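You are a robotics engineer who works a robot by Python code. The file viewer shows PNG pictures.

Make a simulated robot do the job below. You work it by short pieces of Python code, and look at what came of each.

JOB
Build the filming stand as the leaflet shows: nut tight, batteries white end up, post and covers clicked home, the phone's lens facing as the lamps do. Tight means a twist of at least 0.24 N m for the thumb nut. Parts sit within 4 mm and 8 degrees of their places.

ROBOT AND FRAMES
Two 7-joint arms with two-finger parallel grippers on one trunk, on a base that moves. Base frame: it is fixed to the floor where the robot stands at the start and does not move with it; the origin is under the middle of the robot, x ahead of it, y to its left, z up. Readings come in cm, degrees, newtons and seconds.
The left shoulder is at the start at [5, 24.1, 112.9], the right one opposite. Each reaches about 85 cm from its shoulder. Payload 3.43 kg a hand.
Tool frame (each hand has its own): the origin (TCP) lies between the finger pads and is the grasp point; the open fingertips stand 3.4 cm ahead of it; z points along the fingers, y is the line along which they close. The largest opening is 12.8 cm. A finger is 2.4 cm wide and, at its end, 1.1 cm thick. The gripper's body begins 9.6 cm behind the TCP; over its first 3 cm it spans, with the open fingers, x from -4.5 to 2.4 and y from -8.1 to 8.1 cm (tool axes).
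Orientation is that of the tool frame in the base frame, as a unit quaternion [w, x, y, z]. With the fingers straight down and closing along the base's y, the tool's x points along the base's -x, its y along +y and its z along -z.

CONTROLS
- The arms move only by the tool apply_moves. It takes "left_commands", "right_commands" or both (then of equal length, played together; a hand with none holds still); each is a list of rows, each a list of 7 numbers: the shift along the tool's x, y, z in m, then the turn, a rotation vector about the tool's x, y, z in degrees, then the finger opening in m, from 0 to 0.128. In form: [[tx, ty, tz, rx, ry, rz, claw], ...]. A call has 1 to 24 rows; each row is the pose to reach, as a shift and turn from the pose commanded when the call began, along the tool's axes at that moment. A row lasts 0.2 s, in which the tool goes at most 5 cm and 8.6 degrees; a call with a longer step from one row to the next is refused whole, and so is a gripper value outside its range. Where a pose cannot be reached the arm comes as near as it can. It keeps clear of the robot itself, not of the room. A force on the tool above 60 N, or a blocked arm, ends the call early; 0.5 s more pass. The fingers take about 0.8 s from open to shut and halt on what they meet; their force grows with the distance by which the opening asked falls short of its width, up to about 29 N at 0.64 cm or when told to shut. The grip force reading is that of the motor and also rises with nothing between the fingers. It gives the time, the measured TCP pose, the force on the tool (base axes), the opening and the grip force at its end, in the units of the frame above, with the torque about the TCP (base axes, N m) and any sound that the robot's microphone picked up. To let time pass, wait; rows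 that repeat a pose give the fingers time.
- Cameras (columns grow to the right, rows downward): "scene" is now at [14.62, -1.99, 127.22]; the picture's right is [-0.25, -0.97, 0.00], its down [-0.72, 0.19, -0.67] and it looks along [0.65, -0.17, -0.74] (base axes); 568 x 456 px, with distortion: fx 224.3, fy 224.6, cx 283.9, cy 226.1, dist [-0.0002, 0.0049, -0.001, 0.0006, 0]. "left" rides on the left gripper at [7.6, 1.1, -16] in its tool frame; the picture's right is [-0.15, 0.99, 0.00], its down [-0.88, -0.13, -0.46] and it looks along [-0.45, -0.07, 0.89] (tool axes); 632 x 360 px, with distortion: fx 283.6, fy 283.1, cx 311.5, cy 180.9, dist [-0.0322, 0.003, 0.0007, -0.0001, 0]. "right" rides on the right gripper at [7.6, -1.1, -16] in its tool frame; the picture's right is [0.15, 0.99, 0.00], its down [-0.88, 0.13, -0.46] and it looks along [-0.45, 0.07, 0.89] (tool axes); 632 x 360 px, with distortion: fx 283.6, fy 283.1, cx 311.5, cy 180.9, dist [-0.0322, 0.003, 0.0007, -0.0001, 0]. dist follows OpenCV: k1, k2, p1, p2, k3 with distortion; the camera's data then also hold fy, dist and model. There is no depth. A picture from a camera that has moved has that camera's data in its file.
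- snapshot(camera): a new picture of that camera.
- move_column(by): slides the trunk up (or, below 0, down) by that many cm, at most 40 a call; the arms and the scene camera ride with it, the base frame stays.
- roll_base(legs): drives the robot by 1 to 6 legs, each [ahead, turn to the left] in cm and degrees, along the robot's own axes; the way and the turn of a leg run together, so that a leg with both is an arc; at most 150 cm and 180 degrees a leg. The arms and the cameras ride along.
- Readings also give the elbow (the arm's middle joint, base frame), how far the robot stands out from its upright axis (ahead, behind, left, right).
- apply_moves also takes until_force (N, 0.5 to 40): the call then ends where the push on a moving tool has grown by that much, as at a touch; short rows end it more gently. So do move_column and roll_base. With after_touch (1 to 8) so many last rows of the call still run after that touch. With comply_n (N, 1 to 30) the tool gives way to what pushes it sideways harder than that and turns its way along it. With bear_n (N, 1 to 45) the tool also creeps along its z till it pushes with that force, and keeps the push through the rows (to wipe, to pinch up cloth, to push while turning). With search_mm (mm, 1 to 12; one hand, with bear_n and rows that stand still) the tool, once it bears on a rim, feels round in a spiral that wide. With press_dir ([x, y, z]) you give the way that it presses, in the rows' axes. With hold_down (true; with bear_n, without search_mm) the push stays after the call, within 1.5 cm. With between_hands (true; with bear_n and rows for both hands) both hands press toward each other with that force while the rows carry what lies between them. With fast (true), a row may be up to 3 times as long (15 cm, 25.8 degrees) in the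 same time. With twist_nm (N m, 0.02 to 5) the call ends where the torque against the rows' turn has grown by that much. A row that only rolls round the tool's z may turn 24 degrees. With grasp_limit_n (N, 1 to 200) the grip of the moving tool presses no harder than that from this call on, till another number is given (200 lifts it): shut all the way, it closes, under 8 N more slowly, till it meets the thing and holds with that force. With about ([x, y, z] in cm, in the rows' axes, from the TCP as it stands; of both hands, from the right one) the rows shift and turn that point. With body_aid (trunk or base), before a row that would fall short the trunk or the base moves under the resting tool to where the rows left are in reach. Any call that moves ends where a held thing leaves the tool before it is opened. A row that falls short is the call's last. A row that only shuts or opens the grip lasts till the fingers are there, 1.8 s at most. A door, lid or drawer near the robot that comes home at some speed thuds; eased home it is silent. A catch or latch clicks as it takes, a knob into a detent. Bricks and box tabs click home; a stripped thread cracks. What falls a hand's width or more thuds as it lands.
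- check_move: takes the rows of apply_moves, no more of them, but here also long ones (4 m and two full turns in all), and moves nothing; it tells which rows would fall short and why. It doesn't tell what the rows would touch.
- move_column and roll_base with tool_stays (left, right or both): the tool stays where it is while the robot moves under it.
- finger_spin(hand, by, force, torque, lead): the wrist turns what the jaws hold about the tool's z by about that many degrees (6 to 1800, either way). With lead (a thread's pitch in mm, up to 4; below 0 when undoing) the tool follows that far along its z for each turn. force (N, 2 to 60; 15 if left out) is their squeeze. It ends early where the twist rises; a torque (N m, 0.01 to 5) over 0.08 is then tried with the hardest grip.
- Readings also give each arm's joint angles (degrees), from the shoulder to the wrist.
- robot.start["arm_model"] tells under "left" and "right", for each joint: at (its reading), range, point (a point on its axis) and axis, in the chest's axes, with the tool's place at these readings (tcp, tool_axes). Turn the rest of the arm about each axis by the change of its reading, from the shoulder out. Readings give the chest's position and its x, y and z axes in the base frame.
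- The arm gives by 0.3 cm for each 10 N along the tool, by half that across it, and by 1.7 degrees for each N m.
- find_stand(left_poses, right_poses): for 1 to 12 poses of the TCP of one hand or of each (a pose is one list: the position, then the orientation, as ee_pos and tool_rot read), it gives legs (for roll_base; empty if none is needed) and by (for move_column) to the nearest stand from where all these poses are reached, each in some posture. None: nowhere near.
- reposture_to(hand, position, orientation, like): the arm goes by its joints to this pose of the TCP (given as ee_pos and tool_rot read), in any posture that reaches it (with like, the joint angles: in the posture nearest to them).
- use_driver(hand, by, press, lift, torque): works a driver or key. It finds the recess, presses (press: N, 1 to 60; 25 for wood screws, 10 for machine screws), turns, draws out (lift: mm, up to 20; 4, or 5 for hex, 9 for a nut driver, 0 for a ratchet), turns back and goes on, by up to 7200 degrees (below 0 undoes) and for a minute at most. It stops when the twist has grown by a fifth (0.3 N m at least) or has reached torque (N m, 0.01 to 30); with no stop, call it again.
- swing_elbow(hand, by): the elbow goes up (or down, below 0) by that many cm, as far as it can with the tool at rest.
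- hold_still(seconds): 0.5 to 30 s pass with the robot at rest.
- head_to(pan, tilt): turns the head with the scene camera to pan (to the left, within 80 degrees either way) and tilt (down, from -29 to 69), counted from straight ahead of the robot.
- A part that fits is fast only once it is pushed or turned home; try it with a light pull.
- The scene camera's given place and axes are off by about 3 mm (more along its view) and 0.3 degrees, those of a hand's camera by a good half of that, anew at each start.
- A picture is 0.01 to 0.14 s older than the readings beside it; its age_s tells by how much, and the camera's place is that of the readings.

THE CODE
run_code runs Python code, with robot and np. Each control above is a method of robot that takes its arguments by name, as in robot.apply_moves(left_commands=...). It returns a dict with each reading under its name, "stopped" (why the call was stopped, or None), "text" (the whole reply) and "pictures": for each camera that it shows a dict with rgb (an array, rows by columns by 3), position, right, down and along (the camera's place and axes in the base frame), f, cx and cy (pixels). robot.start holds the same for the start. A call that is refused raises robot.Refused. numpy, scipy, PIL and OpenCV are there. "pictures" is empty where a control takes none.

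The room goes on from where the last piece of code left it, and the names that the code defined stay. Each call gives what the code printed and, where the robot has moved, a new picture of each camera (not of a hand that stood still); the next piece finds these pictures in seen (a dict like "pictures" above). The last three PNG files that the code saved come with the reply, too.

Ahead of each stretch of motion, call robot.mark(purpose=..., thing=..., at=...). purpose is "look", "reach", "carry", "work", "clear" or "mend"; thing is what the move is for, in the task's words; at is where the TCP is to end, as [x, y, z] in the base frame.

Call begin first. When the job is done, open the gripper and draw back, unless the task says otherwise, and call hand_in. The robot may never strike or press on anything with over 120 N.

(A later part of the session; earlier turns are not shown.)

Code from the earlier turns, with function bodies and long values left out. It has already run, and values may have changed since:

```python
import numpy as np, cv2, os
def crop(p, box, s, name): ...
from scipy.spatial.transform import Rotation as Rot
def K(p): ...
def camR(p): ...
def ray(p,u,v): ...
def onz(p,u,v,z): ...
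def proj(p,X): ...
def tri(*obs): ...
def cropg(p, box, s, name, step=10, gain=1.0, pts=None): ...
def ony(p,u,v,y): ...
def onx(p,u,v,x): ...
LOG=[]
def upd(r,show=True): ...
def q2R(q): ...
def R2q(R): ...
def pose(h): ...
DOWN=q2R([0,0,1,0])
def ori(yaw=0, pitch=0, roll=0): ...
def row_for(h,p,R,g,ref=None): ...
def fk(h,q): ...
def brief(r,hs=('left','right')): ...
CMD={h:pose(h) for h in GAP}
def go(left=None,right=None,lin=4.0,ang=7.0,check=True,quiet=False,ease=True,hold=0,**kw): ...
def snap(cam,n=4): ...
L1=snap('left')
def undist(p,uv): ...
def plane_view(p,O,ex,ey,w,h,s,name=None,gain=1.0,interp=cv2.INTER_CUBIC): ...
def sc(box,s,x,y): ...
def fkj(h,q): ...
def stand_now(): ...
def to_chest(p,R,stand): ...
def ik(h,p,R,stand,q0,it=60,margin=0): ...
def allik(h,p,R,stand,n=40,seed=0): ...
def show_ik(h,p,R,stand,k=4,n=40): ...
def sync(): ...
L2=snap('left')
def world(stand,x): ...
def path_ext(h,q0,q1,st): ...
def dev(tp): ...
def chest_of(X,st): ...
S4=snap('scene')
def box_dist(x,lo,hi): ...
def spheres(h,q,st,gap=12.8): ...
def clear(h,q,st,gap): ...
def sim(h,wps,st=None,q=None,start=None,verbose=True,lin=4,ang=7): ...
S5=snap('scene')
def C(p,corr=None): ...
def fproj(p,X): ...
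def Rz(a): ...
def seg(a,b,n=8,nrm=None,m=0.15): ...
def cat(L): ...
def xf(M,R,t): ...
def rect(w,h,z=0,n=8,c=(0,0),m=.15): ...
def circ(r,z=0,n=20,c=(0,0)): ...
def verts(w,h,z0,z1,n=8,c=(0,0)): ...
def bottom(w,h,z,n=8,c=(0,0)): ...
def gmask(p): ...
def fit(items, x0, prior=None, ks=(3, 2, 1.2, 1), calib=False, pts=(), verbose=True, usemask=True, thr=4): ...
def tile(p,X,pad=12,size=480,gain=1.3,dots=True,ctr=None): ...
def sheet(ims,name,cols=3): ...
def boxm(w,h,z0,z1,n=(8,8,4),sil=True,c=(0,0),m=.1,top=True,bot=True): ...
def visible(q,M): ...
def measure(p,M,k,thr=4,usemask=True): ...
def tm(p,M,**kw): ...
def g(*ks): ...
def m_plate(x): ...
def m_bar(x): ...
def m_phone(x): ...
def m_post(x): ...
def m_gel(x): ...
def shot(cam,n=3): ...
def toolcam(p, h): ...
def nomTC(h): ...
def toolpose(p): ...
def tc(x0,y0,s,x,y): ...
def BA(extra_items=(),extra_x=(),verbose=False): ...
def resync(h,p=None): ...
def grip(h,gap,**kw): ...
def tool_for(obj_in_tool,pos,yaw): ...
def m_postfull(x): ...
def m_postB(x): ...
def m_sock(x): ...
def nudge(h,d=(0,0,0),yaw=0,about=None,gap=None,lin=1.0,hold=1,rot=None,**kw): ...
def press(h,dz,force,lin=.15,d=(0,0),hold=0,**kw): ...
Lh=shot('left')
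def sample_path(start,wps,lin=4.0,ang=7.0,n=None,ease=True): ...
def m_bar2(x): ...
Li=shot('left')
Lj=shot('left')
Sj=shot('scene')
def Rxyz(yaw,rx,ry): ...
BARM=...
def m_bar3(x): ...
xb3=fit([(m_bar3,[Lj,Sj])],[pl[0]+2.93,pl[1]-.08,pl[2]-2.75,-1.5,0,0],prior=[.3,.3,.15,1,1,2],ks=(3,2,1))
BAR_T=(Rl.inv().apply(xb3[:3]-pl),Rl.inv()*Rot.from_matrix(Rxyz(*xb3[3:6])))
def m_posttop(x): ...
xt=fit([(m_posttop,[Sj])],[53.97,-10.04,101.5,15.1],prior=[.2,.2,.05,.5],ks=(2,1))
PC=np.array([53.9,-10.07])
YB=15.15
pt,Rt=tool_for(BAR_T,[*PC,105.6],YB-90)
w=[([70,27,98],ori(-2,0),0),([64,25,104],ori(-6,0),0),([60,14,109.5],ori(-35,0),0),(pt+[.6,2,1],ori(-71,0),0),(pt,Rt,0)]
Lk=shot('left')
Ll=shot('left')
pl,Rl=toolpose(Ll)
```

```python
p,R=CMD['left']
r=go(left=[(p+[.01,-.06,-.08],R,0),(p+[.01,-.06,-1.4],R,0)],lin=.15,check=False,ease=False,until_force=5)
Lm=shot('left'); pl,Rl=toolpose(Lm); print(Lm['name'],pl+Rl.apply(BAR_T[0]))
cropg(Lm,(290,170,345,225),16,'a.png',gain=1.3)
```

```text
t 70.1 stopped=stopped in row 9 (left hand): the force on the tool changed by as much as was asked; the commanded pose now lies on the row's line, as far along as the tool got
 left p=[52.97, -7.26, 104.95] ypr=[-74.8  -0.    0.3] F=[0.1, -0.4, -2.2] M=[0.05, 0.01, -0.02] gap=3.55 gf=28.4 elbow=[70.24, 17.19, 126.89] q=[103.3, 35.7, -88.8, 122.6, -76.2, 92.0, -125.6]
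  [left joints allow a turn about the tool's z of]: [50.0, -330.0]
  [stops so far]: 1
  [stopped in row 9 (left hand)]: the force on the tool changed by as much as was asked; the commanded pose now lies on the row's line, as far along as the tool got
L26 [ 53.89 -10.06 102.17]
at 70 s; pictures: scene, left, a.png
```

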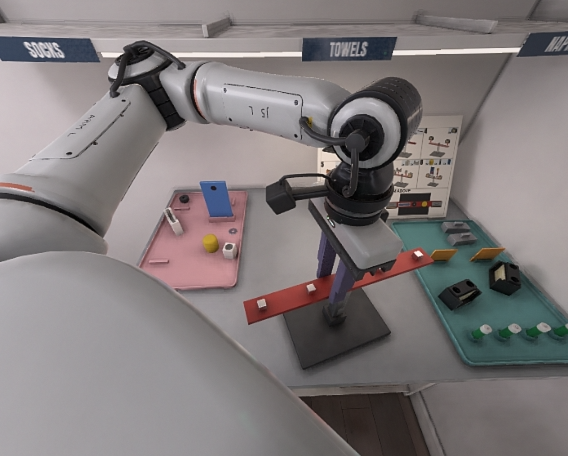

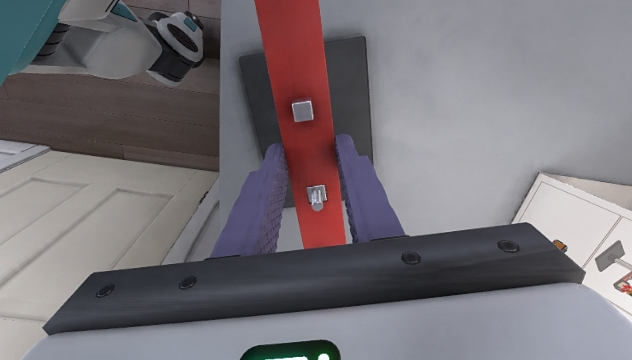

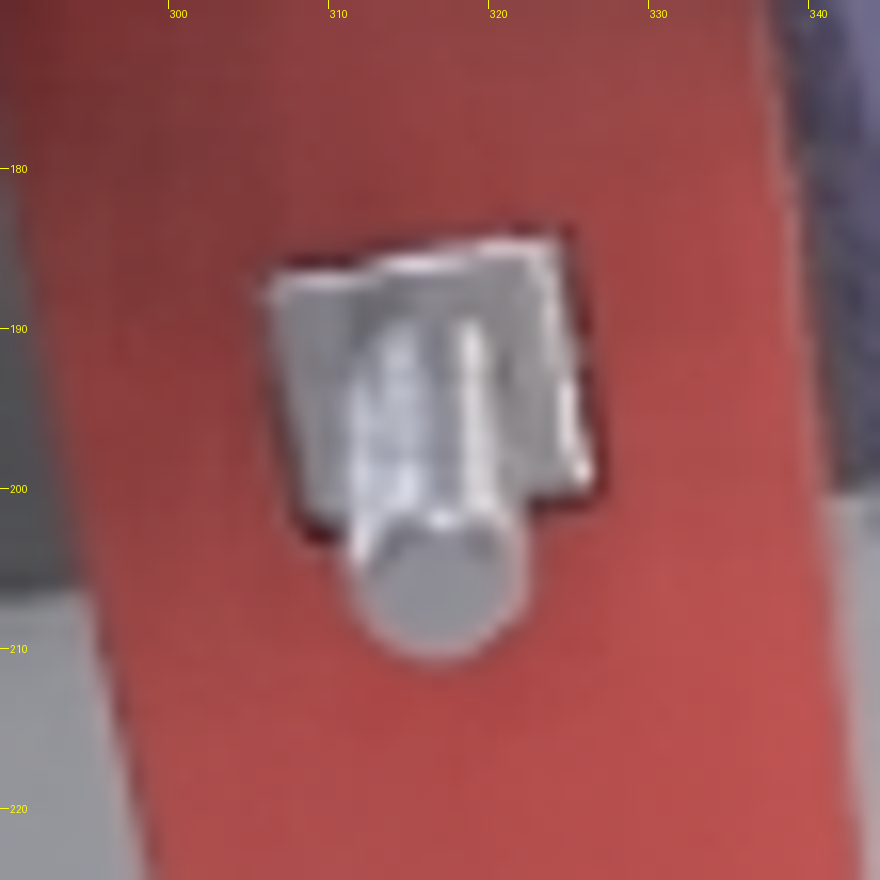

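```python
def m_wash(x): return xf(cat([circ(x[3],0,28),circ(x[4],0,12)]),np.eye(3),x[:3])
xw=fit([(m_wash,[Lh,Li,Lj,L1,S4,S5])],[82.27,14.24,86.55,1.2,.42],ks=(2,1.5,1))
a=plane_view(C(Li),[90,23,86.4],[0,-1,0],[-1,0,0],15,22,45,'a.png',gain=1.1)
cropg(Li,(90,150,230,270),8,'b.png',gain=1.1,pts=fproj(C(Li),m_wash(xw)[0]))
cropg(L2,(430,0,632,110),5,'c.png',gain=1.2)
print('rim top L21',[onz(C(Li),u,v,z).round(2).tolist() for (u,v) in [(122,205)] for z in (87.2,87.6)])
```

```text
x  [82.39 14.2  86.49  1.27  0.45] 
sd [0.01 0.01 0.02 0.01 0.01]
L19:40/0.43 L21:27/0.74 L22:40/0.52 L1:40/0.56 S4:40/0.47 S5:40/0.37
rim top L21 [[80.94, 11.14, 87.2], [80.75, 11.49, 87.6]]
at 70 s; pictures: a.png, b.png, c.png
```

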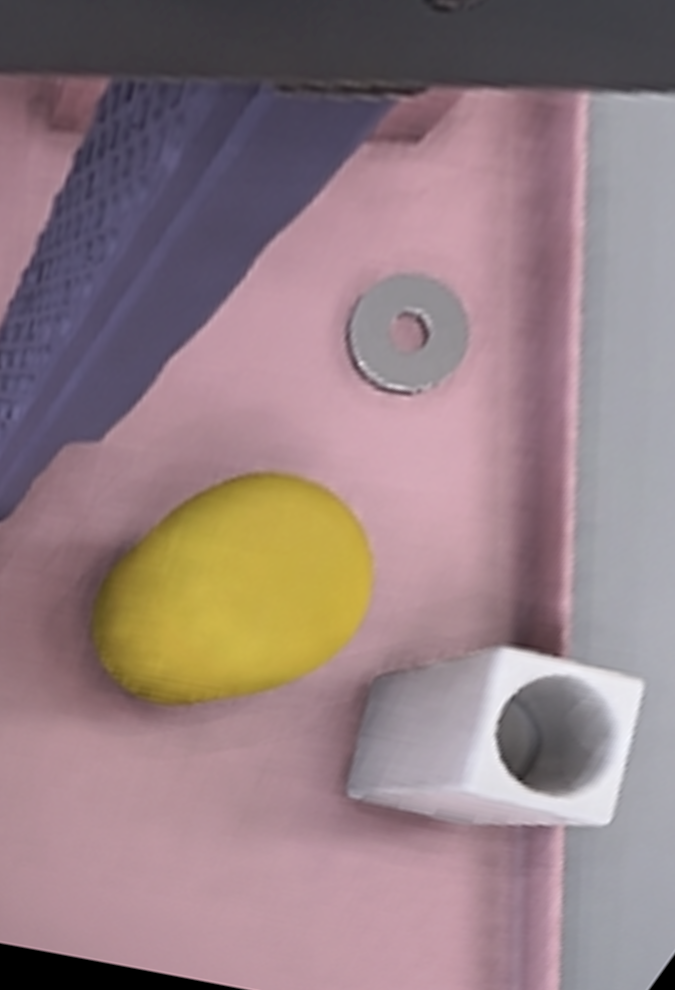

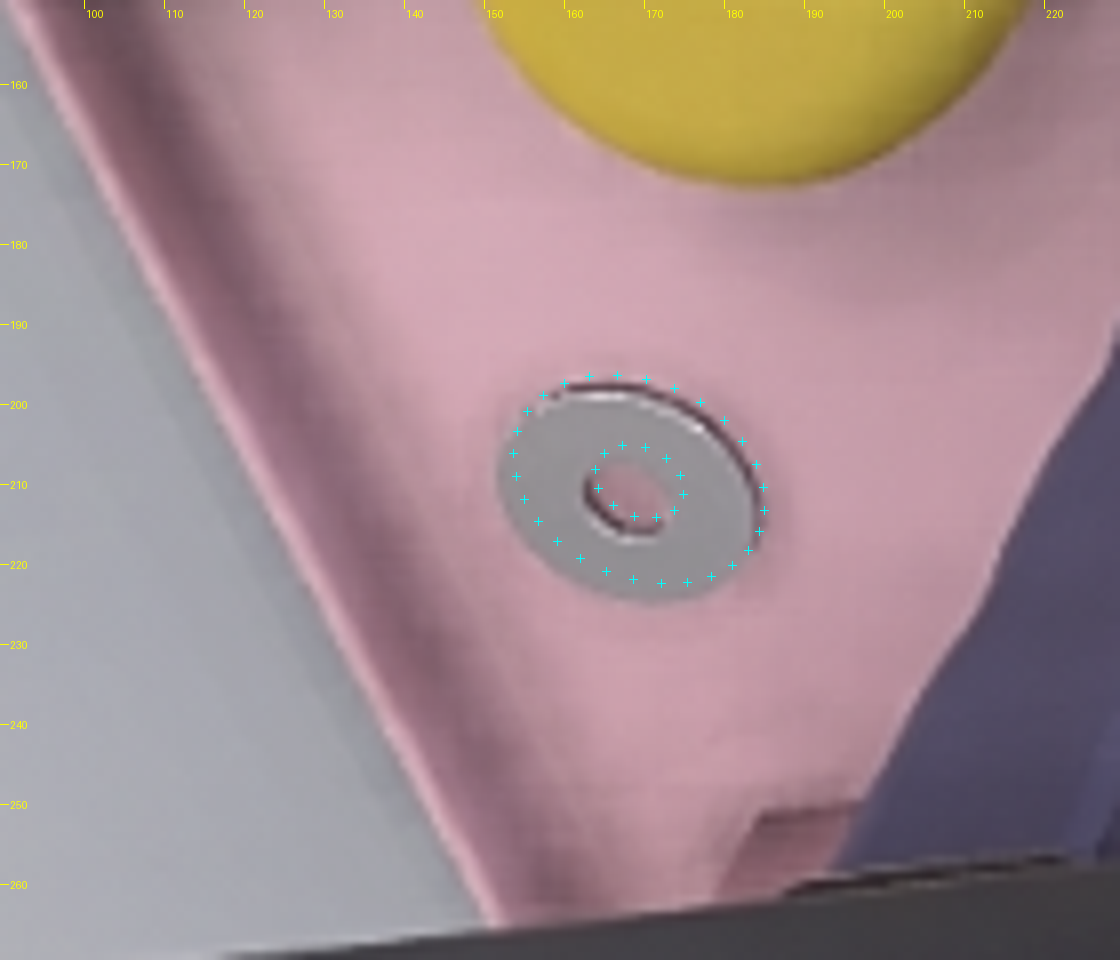

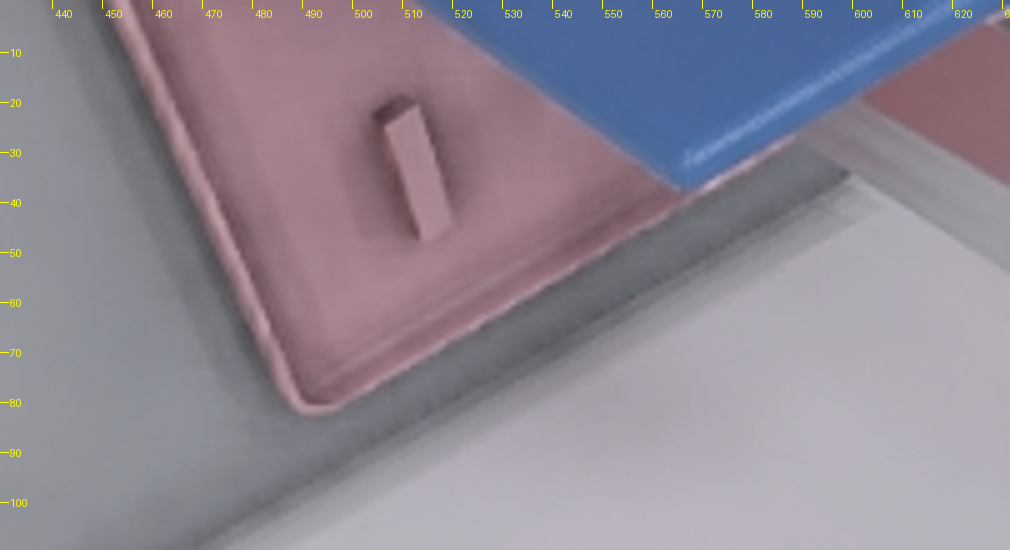

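```python
resync('left',Lm); p,R=CMD['left']
robot.mark(purpose='clear',thing='crossbar',at=[53,-7,109.5])
r=grip('left',5)
Ln=shot('left'); Sn=shot('scene')
robot.mark(purpose='reach',thing='washer',at=[82.4,14.3,89.8])
Rw=ori(-1.8,0)
w=[(p+[0,0,5],R,5),([62,3,109],ori(-45,3),5),([73,12,101],ori(-12,3),3.1),([81,14.3,96],ori(-2,0),3.1),([82.3,14.35,92],Rw,3.1)]
sim('left',w)
r=go(left=w,lin=3.6,hold=2)
Lo=shot('left'); pl,Rl=toolpose(Lo); print(Lo['name'],pl)
Lo['mask']=np.zeros((360,632),bool)
xw2=fit([(m_wash,[Lo])],[82.4,14.2,86.6,1.27,.45],prior=[.3,.3,.01,.02,.02],ks=(3,2,1))
cropg(Lo,(240,100,380,220),8,'a.png',gain=1.2,pts=fproj(C(Lo),np.r_[m_wash(xw2)[0],[pl+Rl.apply([sx*1.16,sy*(1.55+t),pl[2]-86.4]) for sx in (-1,1) for sy in (-1,1) for t in (0,1.1)]]))
```

```text
t 70.9 stopped=None
 left p=[52.96, -7.27, 104.95] ypr=[-74.8  -0.    0.3] F=[-0.7, -0.5, -0.8] M=[-0.02, -0.04, 0.01] gap=5.02 gf=0.1 elbow=[70.24, 17.19, 126.89] q=[103.3, 35.7, -88.8, 122.6, -76.2, 92.0, -125.6]
  [left_mean force]: [-0.16, 0.04, -0.78]
  [right_mean force]: [-0.17, -0.06, -0.06]
  [left joints allow a turn about the tool's z of]: [50.0, -330.0]
  [stops so far]: 1
left rows 17 err 0.01 margin 15 (j4) q [  92.   79. -102.   98.  -91.   80. -121.] elbow [ 66.  39. 121.] 
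    {'shelf': (2.6, 'row', 13, 'part', 4)}
t 75.0 stopped=None
 left p=[82.38, 14.33, 92.27] ypr=[-1.5 -0.2 -0.3] F=[-0.5, 0.8, -0.2] M=[0.01, 0.0, -0.01] gap=3.08 gf=0.0 elbow=[66.36, 39.39, 120.87] q=[91.2, 79.1, -101.0, 97.5, -90.8, 80.1, -121.0]
  [left_mean force]: [0.29, 0.18, -0.44]
  [right_mean force]: [0.06, 0.38, 0.07]
  [left joints allow a turn about the tool's z of]: [50.0, -290.0]
  [stops so far]: 1
L29 [82.6  14.29 92.1 ]
x  [82.5  14.22 86.6   1.32  0.44] 
sd [0.01 0.01 0.01 0.01 0.01]
L29:40/0.27
at 75 s; pictures: scene, left, a.png
```

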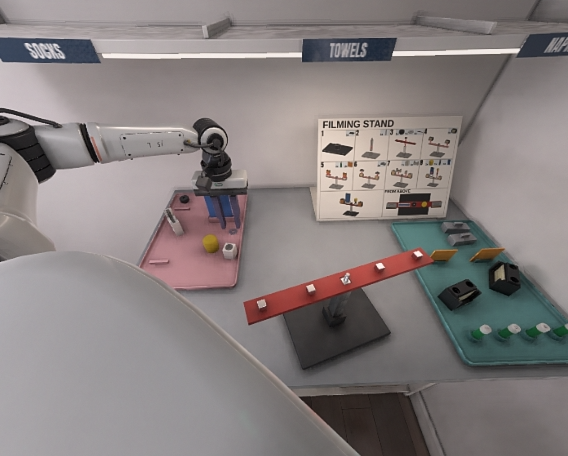

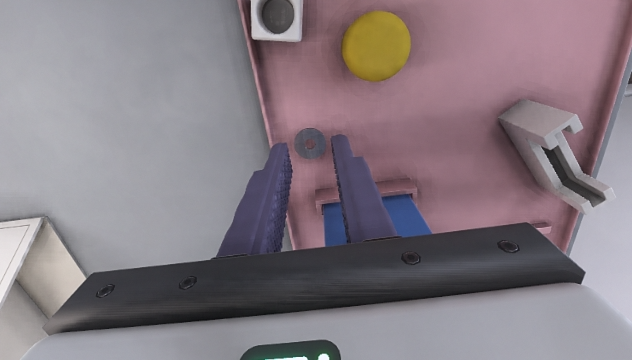

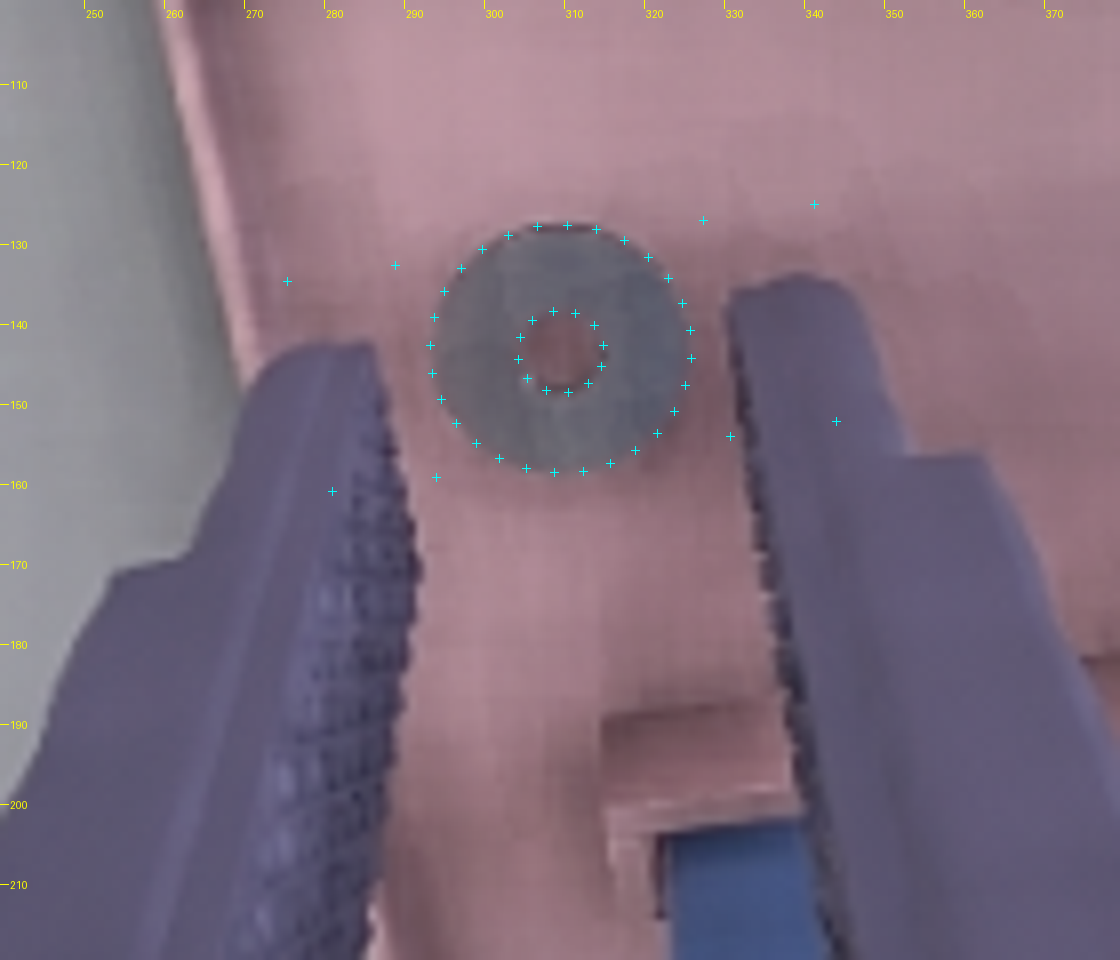

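```python
CMD['left']=(pl,Rl)
r=press('left',-2.7,2.5,lin=.35,d=(-.1,0))
Lp=shot('left'); pl,Rl=toolpose(Lp); print(Lp['name'],pl,(Rl*DOWN.inv()).as_euler('ZYX',degrees=True))
cropg(Lp,(250,110,370,210),9,'a.png',gain=1.3)
```

```text
t 77.2 stopped=stopped in row 8 (left hand): the force on the tool changed by as much as was asked; the commanded pose now lies on the row's line, as far along as the tool got
 left p=[82.24, 14.46, 89.93] ypr=[-1.5 -0.1 -0.2] F=[0.5, -0.6, 1.1] M=[-0.01, 0.01, 0.0] gap=3.08 gf=0.0 elbow=[66.32, 39.02, 120.31] q=[88.2, 78.6, -101.8, 97.4, -92.0, 76.4, -120.4]
  [left joints allow a turn about the tool's z of]: [50.0, -290.0]
  [stops so far]: 1
  [stopped in row 8 (left hand)]: the force on the tool changed by as much as was asked; the commanded pose now lies on the row's line, as far along as the tool got
L30 [82.26 14.38 89.72] [-1.46  0.07 -0.23]
at 77 s; pictures: scene, left, a.png
```

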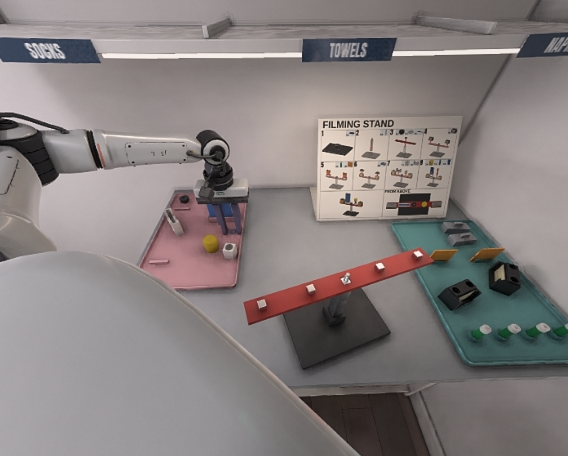

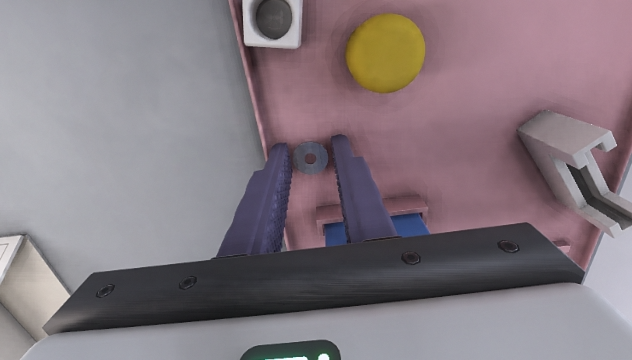

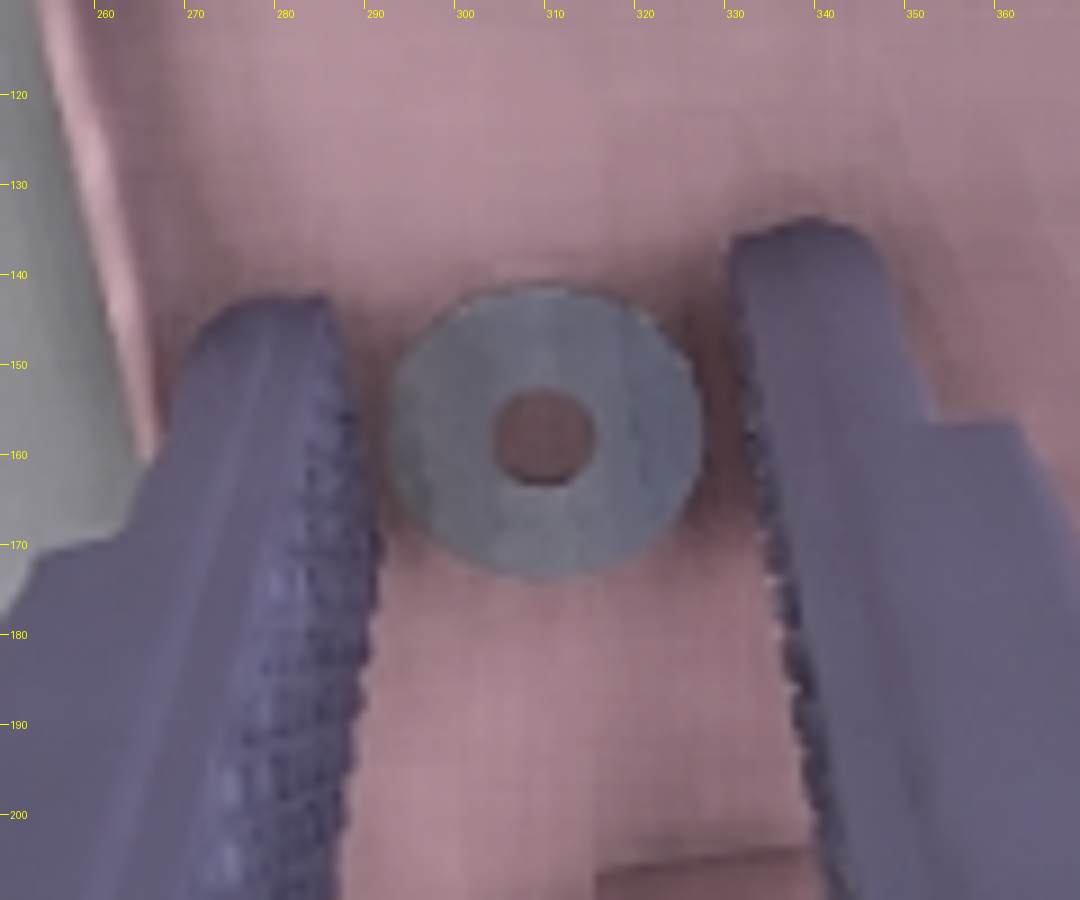

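```python
CMD['left']=(pl,Rl)
r=grip('left',0,grasp_limit_n=12)
robot.mark(purpose='carry',thing='washer',at=[53.9,-10.1,105.6])
r=go(left=(pl+[-.3,.1,4.5],Rl,0),lin=1.5,hold=1)
Lq=shot('left'); pl,Rl=toolpose(Lq); print(Lq['name'],pl)
cropg(Lq,(250,110,370,210),9,'a.png',gain=1.3)
```

```text
t 78.2 stopped=None
 left p=[82.24, 14.48, 89.93] ypr=[-1.5 -0.1 -0.2] F=[-0.7, -0.4, 0.8] M=[-0.01, -0.01, 0.02] gap=2.35 gf=11.3 elbow=[66.32, 39.02, 120.31] q=[88.2, 78.6, -101.8, 97.5, -92.0, 76.4, -120.4]
  [left_mean force]: [-0.05, -0.22, 0.5]
  [right_mean force]: [0.32, 0.15, 0.23]
  [left joints allow a turn about the tool's z of]: [50.0, -290.0]
  [stops so far]: 1
t 79.4 stopped=None
 left p=[81.92, 14.58, 94.46] ypr=[-1.5 -0.1 -0.3] F=[0.0, 1.3, 0.1] M=[0.01, -0.01, -0.02] gap=2.35 gf=11.2 elbow=[65.9, 39.7, 120.95] q=[92.1, 80.5, -97.8, 99.7, -90.4, 84.1, -120.2]
  [left joints allow a turn about the tool's z of]: [50.0, -290.0]
  [stops so far]: 1
L31 [82.01 14.47 94.35]
at 79 s; pictures: scene, left, a.png
```

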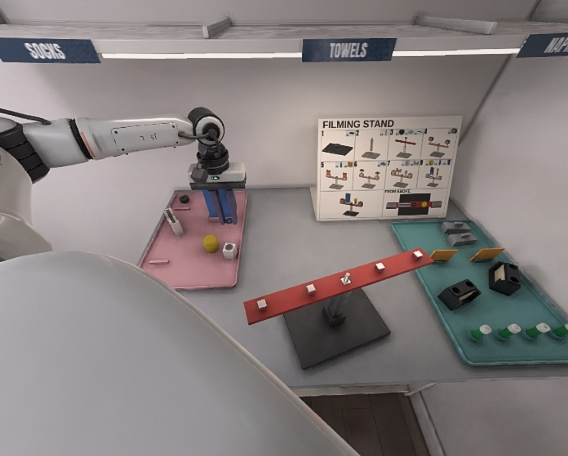

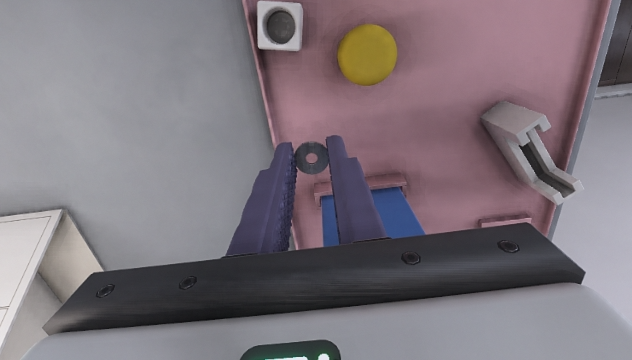

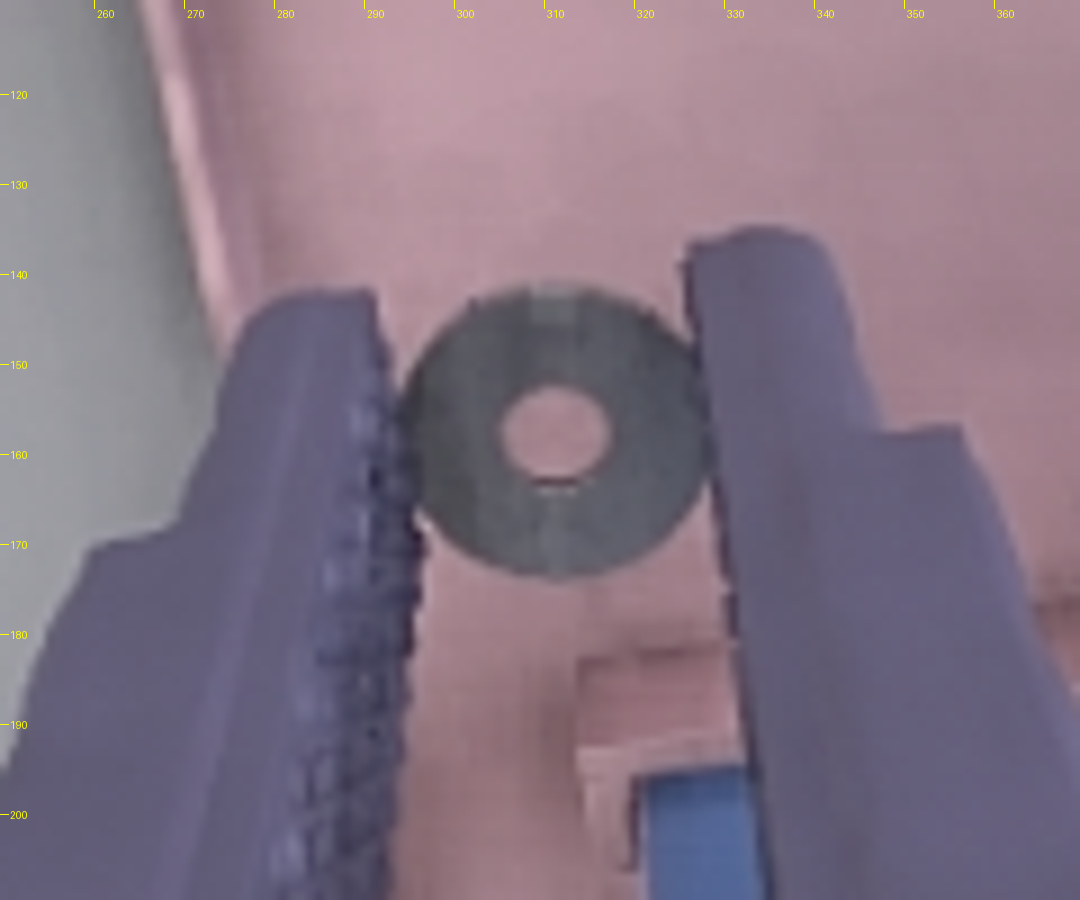

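```python
Lq['mask']=np.zeros((360,632),bool)
def m_hole(x): return xf(circ(x[3],0,16),np.eye(3),x[:3])
xh=fit([(m_hole,[Lq])],[pl[0]+.25,pl[1],pl[2]-3.25,.44],prior=[.3,.3,.01,.03],ks=(3,2,1))
WASH_T=(Rl.inv().apply(xh[:3]-pl),Rl.inv()*Rot.from_euler('z',-1.5,degrees=True)); print(WASH_T[0])
st_pts=[onz(C(Ll),316.7,201.5,104.0),onz(C(Lm),*sc((290,170),16,438,584),104.0)]; print(st_pts)
STUD=np.array([53.92,-10.12,104.0])
CMD['left']=(pl,Rl)
pt,Rt=tool_for(WASH_T,STUD+[0,0,.7],-25)
w=[([78,12.5,98.5],ori(-3,0),0),([70,6,106],ori(-10,0),0),(pt+[5,4,2],ori(-20,0),0),(pt,Rt,0)]
sim('left',w)
r=go(left=w,lin=3.4,hold=2)
Lr=shot('left'); pl,Rl=toolpose(Lr); wc=pl+Rl.apply(WASH_T[0]); print(Lr['name'],wc)
cropg(Lr,(285,130,340,185),16,'a.png',gain=1.3,pts=fproj(C(Lr),np.r_[[STUD],xf(circ(.39,0,10),np.eye(3),STUD-[0,0,.1])[0]]))
```

```text
x  [82.24 14.5  91.1   0.41] 
sd [0.01 0.01 0.01 0.01]
L31:16/0.19
[-0.24  0.04  3.25]
[array([ 53.95, -10.14, 104.  ]), array([ 53.88, -10.05, 104.  ])]
left rows 13 err 0.00 margin 14 (j6) q [105.  32. -87. 114. -73.  95. -79.] elbow [ 70.  15. 128.] 
    {'shelf': (1.6, 'row', 2, 'part', 4)}
t 83.2 stopped=None
 left p=[53.72, -9.93, 107.86] ypr=[-25.4  -0.1  -0. ] F=[0.6, -0.7, -0.1] M=[0.01, 0.02, 0.03] gap=2.35 gf=11.6 elbow=[69.49, 15.29, 128.48] q=[105.5, 31.9, -87.1, 115.1, -73.3, 94.3, -79.2]
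  [left_mean force]: [-0.35, -0.16, -0.01]
  [right_mean force]: [0.05, -0.18, -0.21]
  [left joints allow a turn about the tool's z of]: [90.0, -290.0]
  [stops so far]: 1
L32 [ 53.88  -9.93 104.61]
at 83 s; pictures: scene, left, a.png
```

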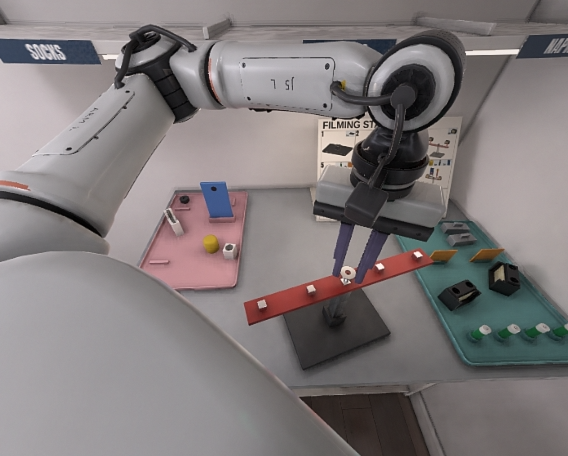

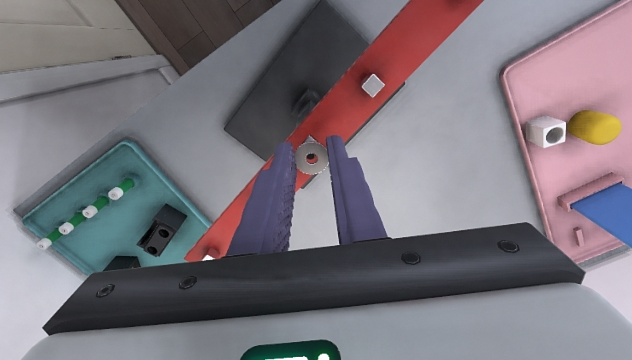

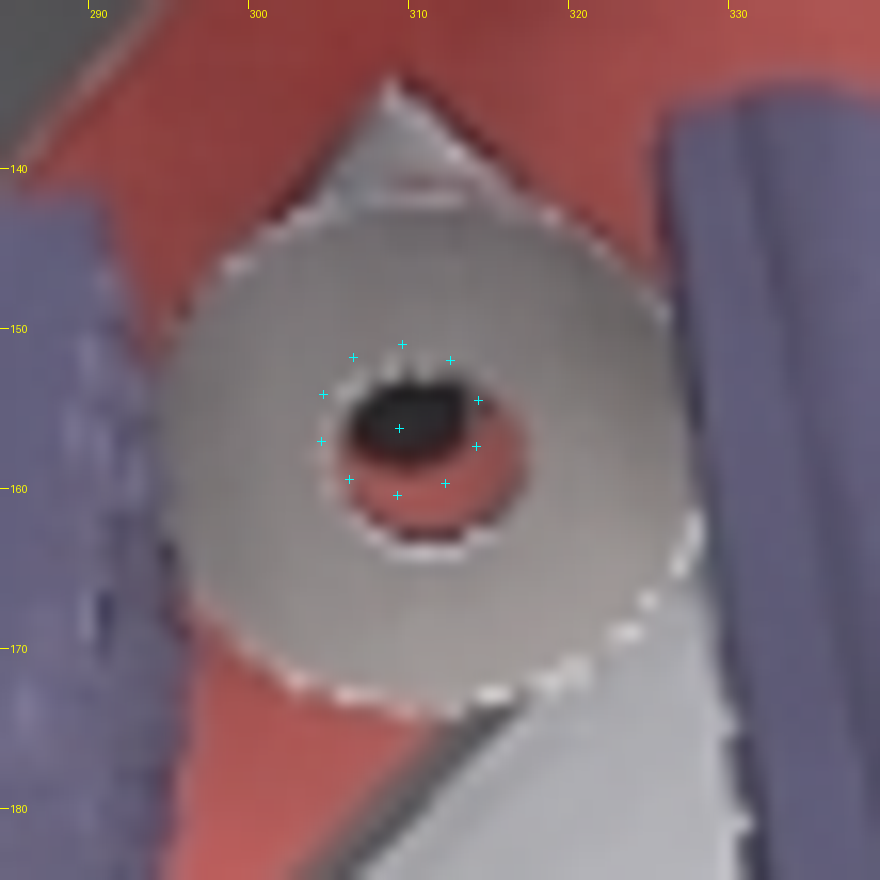

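```python
print(tri((C(Ll),316.7,201.5),(C(Lm),*sc((290,170),16,438,584)),(C(Lr),309.8,154.7)))
c=onz(C(Lr),308.9,134.2,102.17); d=Rz(YB)@[-.72,.72,0]; print('neck centre',c-d, 'stud',onz(C(Lr),309.8,154.7,103.95),onz(C(Lr),309.8,154.7,104.05))
Lr['mask']=np.zeros((360,632),bool)
pk=onz(C(Lr),372.8,85.3,103.37); print('peg',pk,pk-Rz(YB)@[0,6.6,0])
```

```text
(array([ 53.89, -10.07, 104.  ]), [0.08, 0.01, 0.07])
neck centre [ 53.81 -10.02 102.17] stud [ 53.84 -10.04 103.95] [ 53.81 -10.02 104.05]
peg [ 52.14  -3.55 103.37] [ 53.87  -9.92 103.37]
at 83 s; pictures: none, as the robot has not moved
```

```python
CMD['left']=(pl,Rl); p,R=CMD['left']
robot.mark(purpose='work',thing='washer',at=[53.7,-10,105.6])
r=go(left=[(p+[-.05,-.10,-.1],R,0),(p+[-.05,-.10,-.8],R,0)],lin=.15,check=False,ease=False,until_force=2)
Ls=shot('left'); pl,Rl=toolpose(Ls); print(Ls['name'],pl+Rl.apply(WASH_T[0]))
cropg(Ls,(285,130,340,185),16,'a.png',gain=1.3)
```

```text
t 84.8 stopped=stopped in row 6 (left hand): the force on the tool changed by as much as was asked; the commanded pose now lies on the row's line, as far along as the tool got
 left p=[53.41, -10.03, 107.35] ypr=[-25.4  -0.1   0.1] F=[-0.4, 0.7, 1.0] M=[-0.03, -0.01, -0.04] gap=2.35 gf=10.6 elbow=[69.63, 14.93, 128.56] q=[105.0, 31.5, -87.4, 115.2, -73.9, 93.8, -78.8]
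  [left joints allow a turn about the tool's z of]: [90.0, -290.0]
  [stops so far]: 1
  [stopped in row 6 (left hand)]: the force on the tool changed by as much as was asked; the commanded pose now lies on the row's line, as far along as the tool got
L33 [ 53.8  -10.17 104.09]
at 85 s; pictures: scene, left, a.png
```

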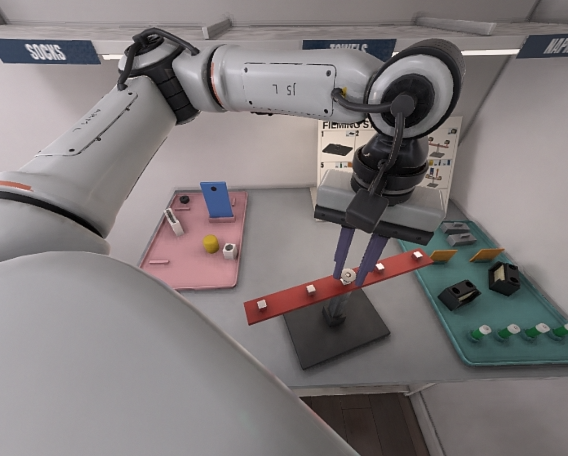

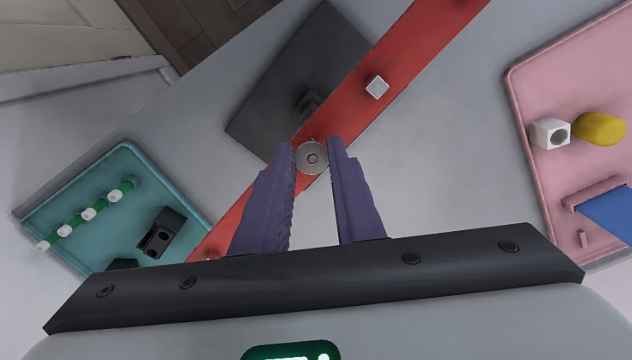

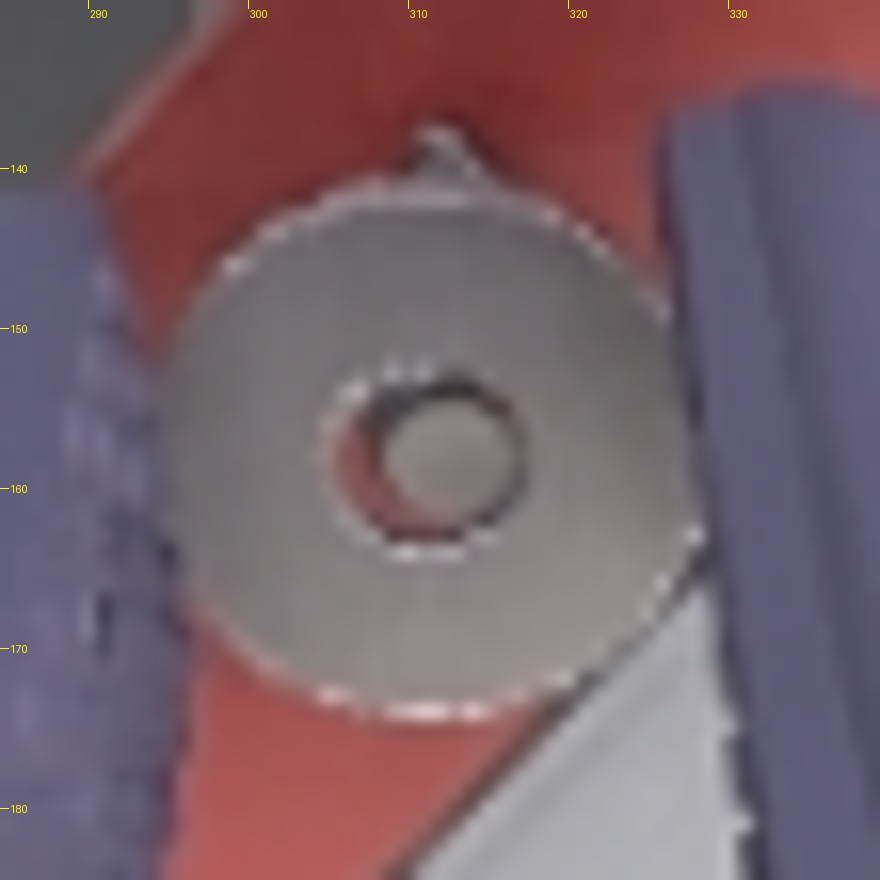

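```python
p,R=CMD['left']
r=go(left=[(p+[.04,.08,0],R,0),(p+[.04,.08,-2.1],R,0)],lin=.25,check=False,ease=False,until_force=2.5)
Lt=shot('left'); pl,Rl=toolpose(Lt); print(Lt['name'],pl+Rl.apply(WASH_T[0]))
cropg(Lt,(285,130,340,185),16,'a.png',gain=1.3)
```

```text
t 86.1 stopped=stopped in row 4 (left hand): the force on the tool changed by as much as was asked; the commanded pose now lies on the row's line, as far along as the tool got
 left p=[53.39, -9.8, 107.34] ypr=[-25.4  -0.1  -0. ] F=[0.4, 0.5, 0.2] M=[-0.01, -0.02, -0.03] gap=2.35 gf=11.4 elbow=[70.1, 15.24, 128.42] q=[105.0, 31.9, -87.3, 115.8, -73.8, 93.8, -78.6]
  [left joints allow a turn about the tool's z of]: [90.0, -290.0]
  [stops so far]: 1
  [stopped in row 4 (left hand)]: the force on the tool changed by as much as was asked; the commanded pose now lies on the row's line, as far along as the tool got
L34 [ 53.67  -9.94 104.05]
at 86 s; pictures: scene, a.png
```

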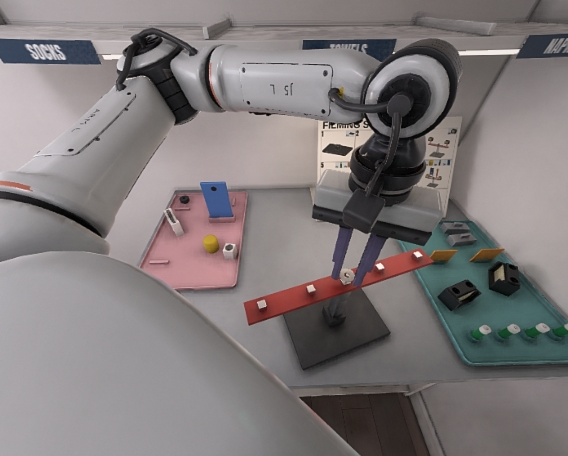

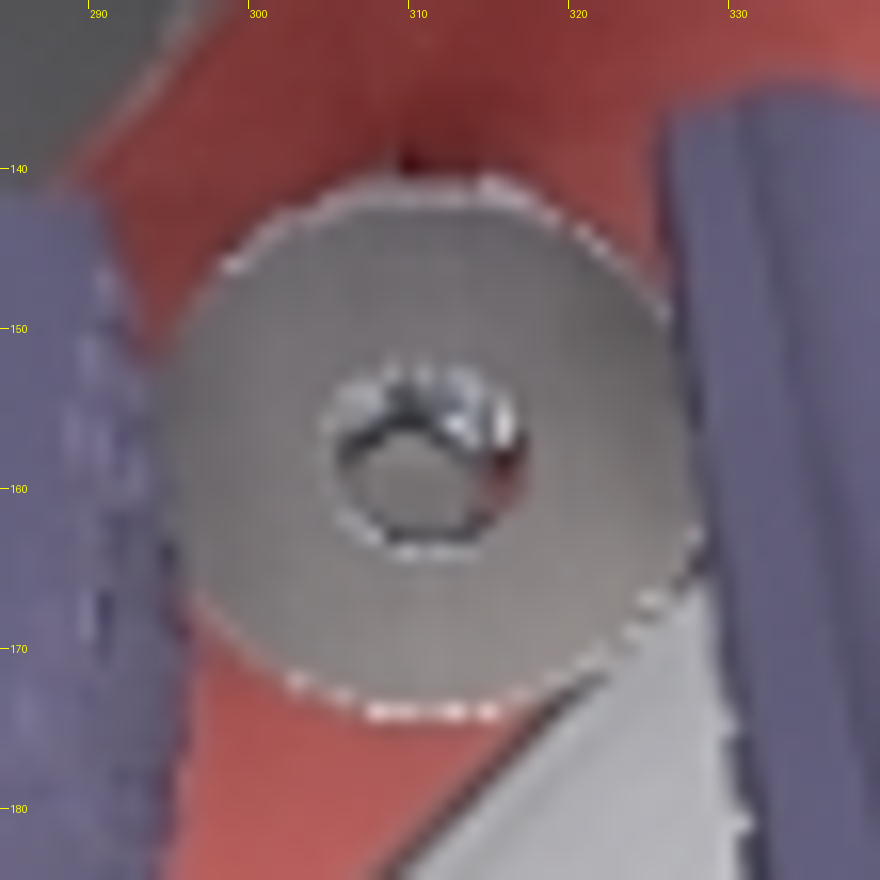

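```python
for i in range(5):
    r=upd(robot.hold_still(seconds=0.5)); p=shot('left',1); pl,Rl=toolpose(p)
    print(r['t'],(pl+Rl.apply(WASH_T[0])).round(2),r['left_ee_pos'],r['chest position'],r['robot x, y, heading'],r['left_contact_force'],np.round(r['chest axes'][2],4))
cropg(p,(285,130,340,185),16,'a.png',gain=1.3)
print([ (x['t'],x['chest position'],x['robot x, y, heading']) for x in LOG[-14:-5]])
```

```text
86.6 [ 53.86  -9.97 104.08] [53.53, -9.85, 107.44] [20.54, 7.5, 121.3] [20.35, 7.4, -42.1] [0.7, 0.2, 0.5] [0. 0. 1.]
87.1 [ 53.86  -9.98 104.08] [53.54, -9.85, 107.44] [20.54, 7.5, 121.3] [20.35, 7.4, -42.1] [0.3, 0.1, -0.4] [0. 0. 1.]
87.6 [ 53.86  -9.97 104.07] [53.54, -9.85, 107.44] [20.54, 7.5, 121.3] [20.35, 7.4, -42.1] [0.1, 0.6, 0.2] [0. 0. 1.]
88.2 [ 53.86  -9.97 104.07] [53.54, -9.85, 107.44] [20.54, 7.5, 121.3] [20.35, 7.4, -42.1] [-0.3, -0.1, 0.8] [0. 0. 1.]
88.7 [ 53.86  -9.97 104.07] [53.54, -9.85, 107.44] [20.54, 7.5, 121.3] [20.35, 7.4, -42.1] [-0.7, 0.2, -0.1] [0. 0. 1.]
[(70.1, [20.53, 7.43, 120.93], [20.35, 7.4, -42.1]), (70.9, [20.53, 7.43, 120.94], [20.35, 7.4, -42.1]), (75.0, [20.42, 7.58, 121.06], [20.35, 7.4, -42.1]), (77.2, [20.42, 7.58, 121.05], [20.35, 7.4, -42.1]), (78.2, [20.44, 7.58, 121.06], [20.35, 7.4, -42.1]), (79.4, [20.43, 7.59, 121.06], [20.35, 7.4, -42.1]), (83.2, [20.55, 7.53, 121.3], [20.35, 7.4, -42.1]), (84.8, [20.54, 7.5, 121.3], [20.35, 7.4, -42.1]), (86.1, [20.53, 7.5, 121.3], [20.35, 7.4, -42.1])]
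at 89 s; pictures: scene, a.png
```

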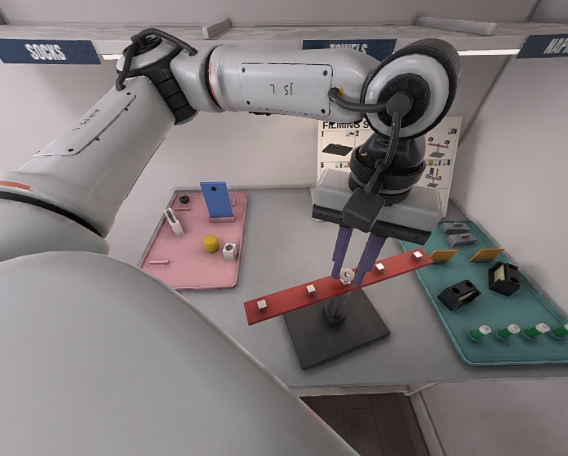

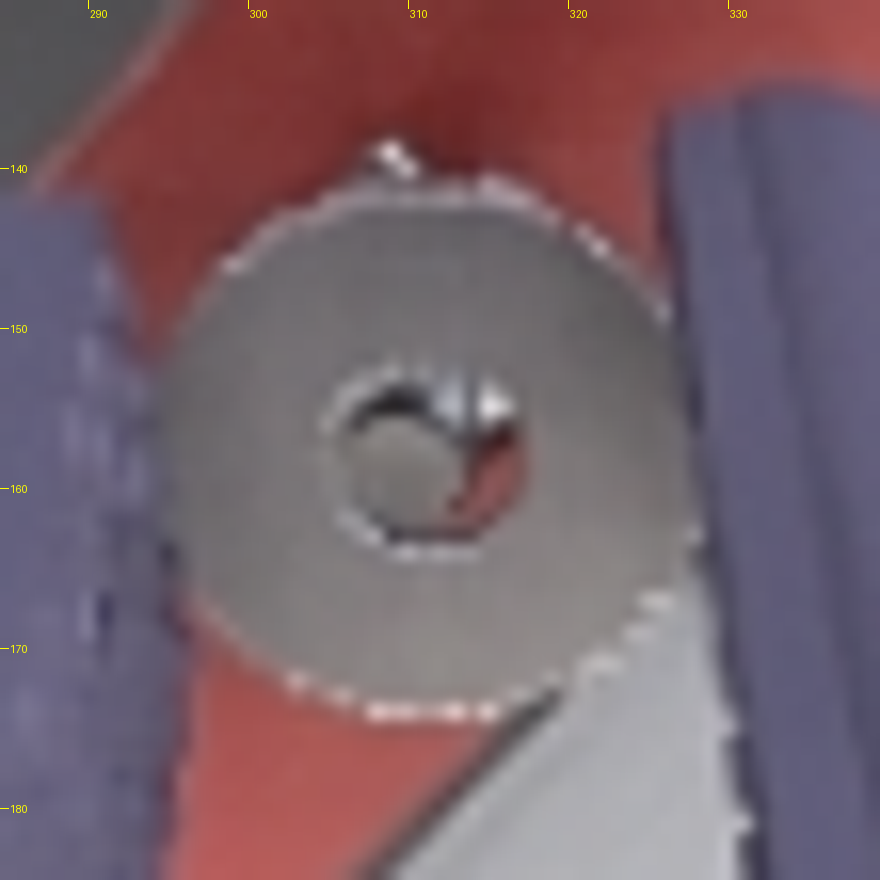

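```python
CMD['left']=(pl,Rl)
r=nudge('left',(.02,-.20,.03),lin=.15,hold=3)
Lu=shot('left'); pl,Rl=toolpose(Lu); print(Lu['name'],pl+Rl.apply(WASH_T[0]))
cropg(Lu,(285,130,340,185),16,'a.png',gain=1.3)
```

```text
t 89.7 stopped=None
 left p=[53.47, -10.22, 107.39] ypr=[-25.4  -0.1  -0. ] F=[0.0, -1.4, 0.2] M=[-0.01, 0.02, 0.0] gap=2.35 gf=10.9 elbow=[69.75, 15.09, 128.61] q=[104.9, 31.4, -87.4, 114.9, -74.0, 93.9, -78.9]
  [left_mean force]: [0.07, 0.15, 0.35]
  [right_mean force]: [-0.18, 0.15, -0.07]
  [left joints allow a turn about the tool's z of]: [90.0, -290.0]
  [stops so far]: 1
L40 [ 53.81 -10.31 104.06]
at 90 s; pictures: scene, left, a.png
```

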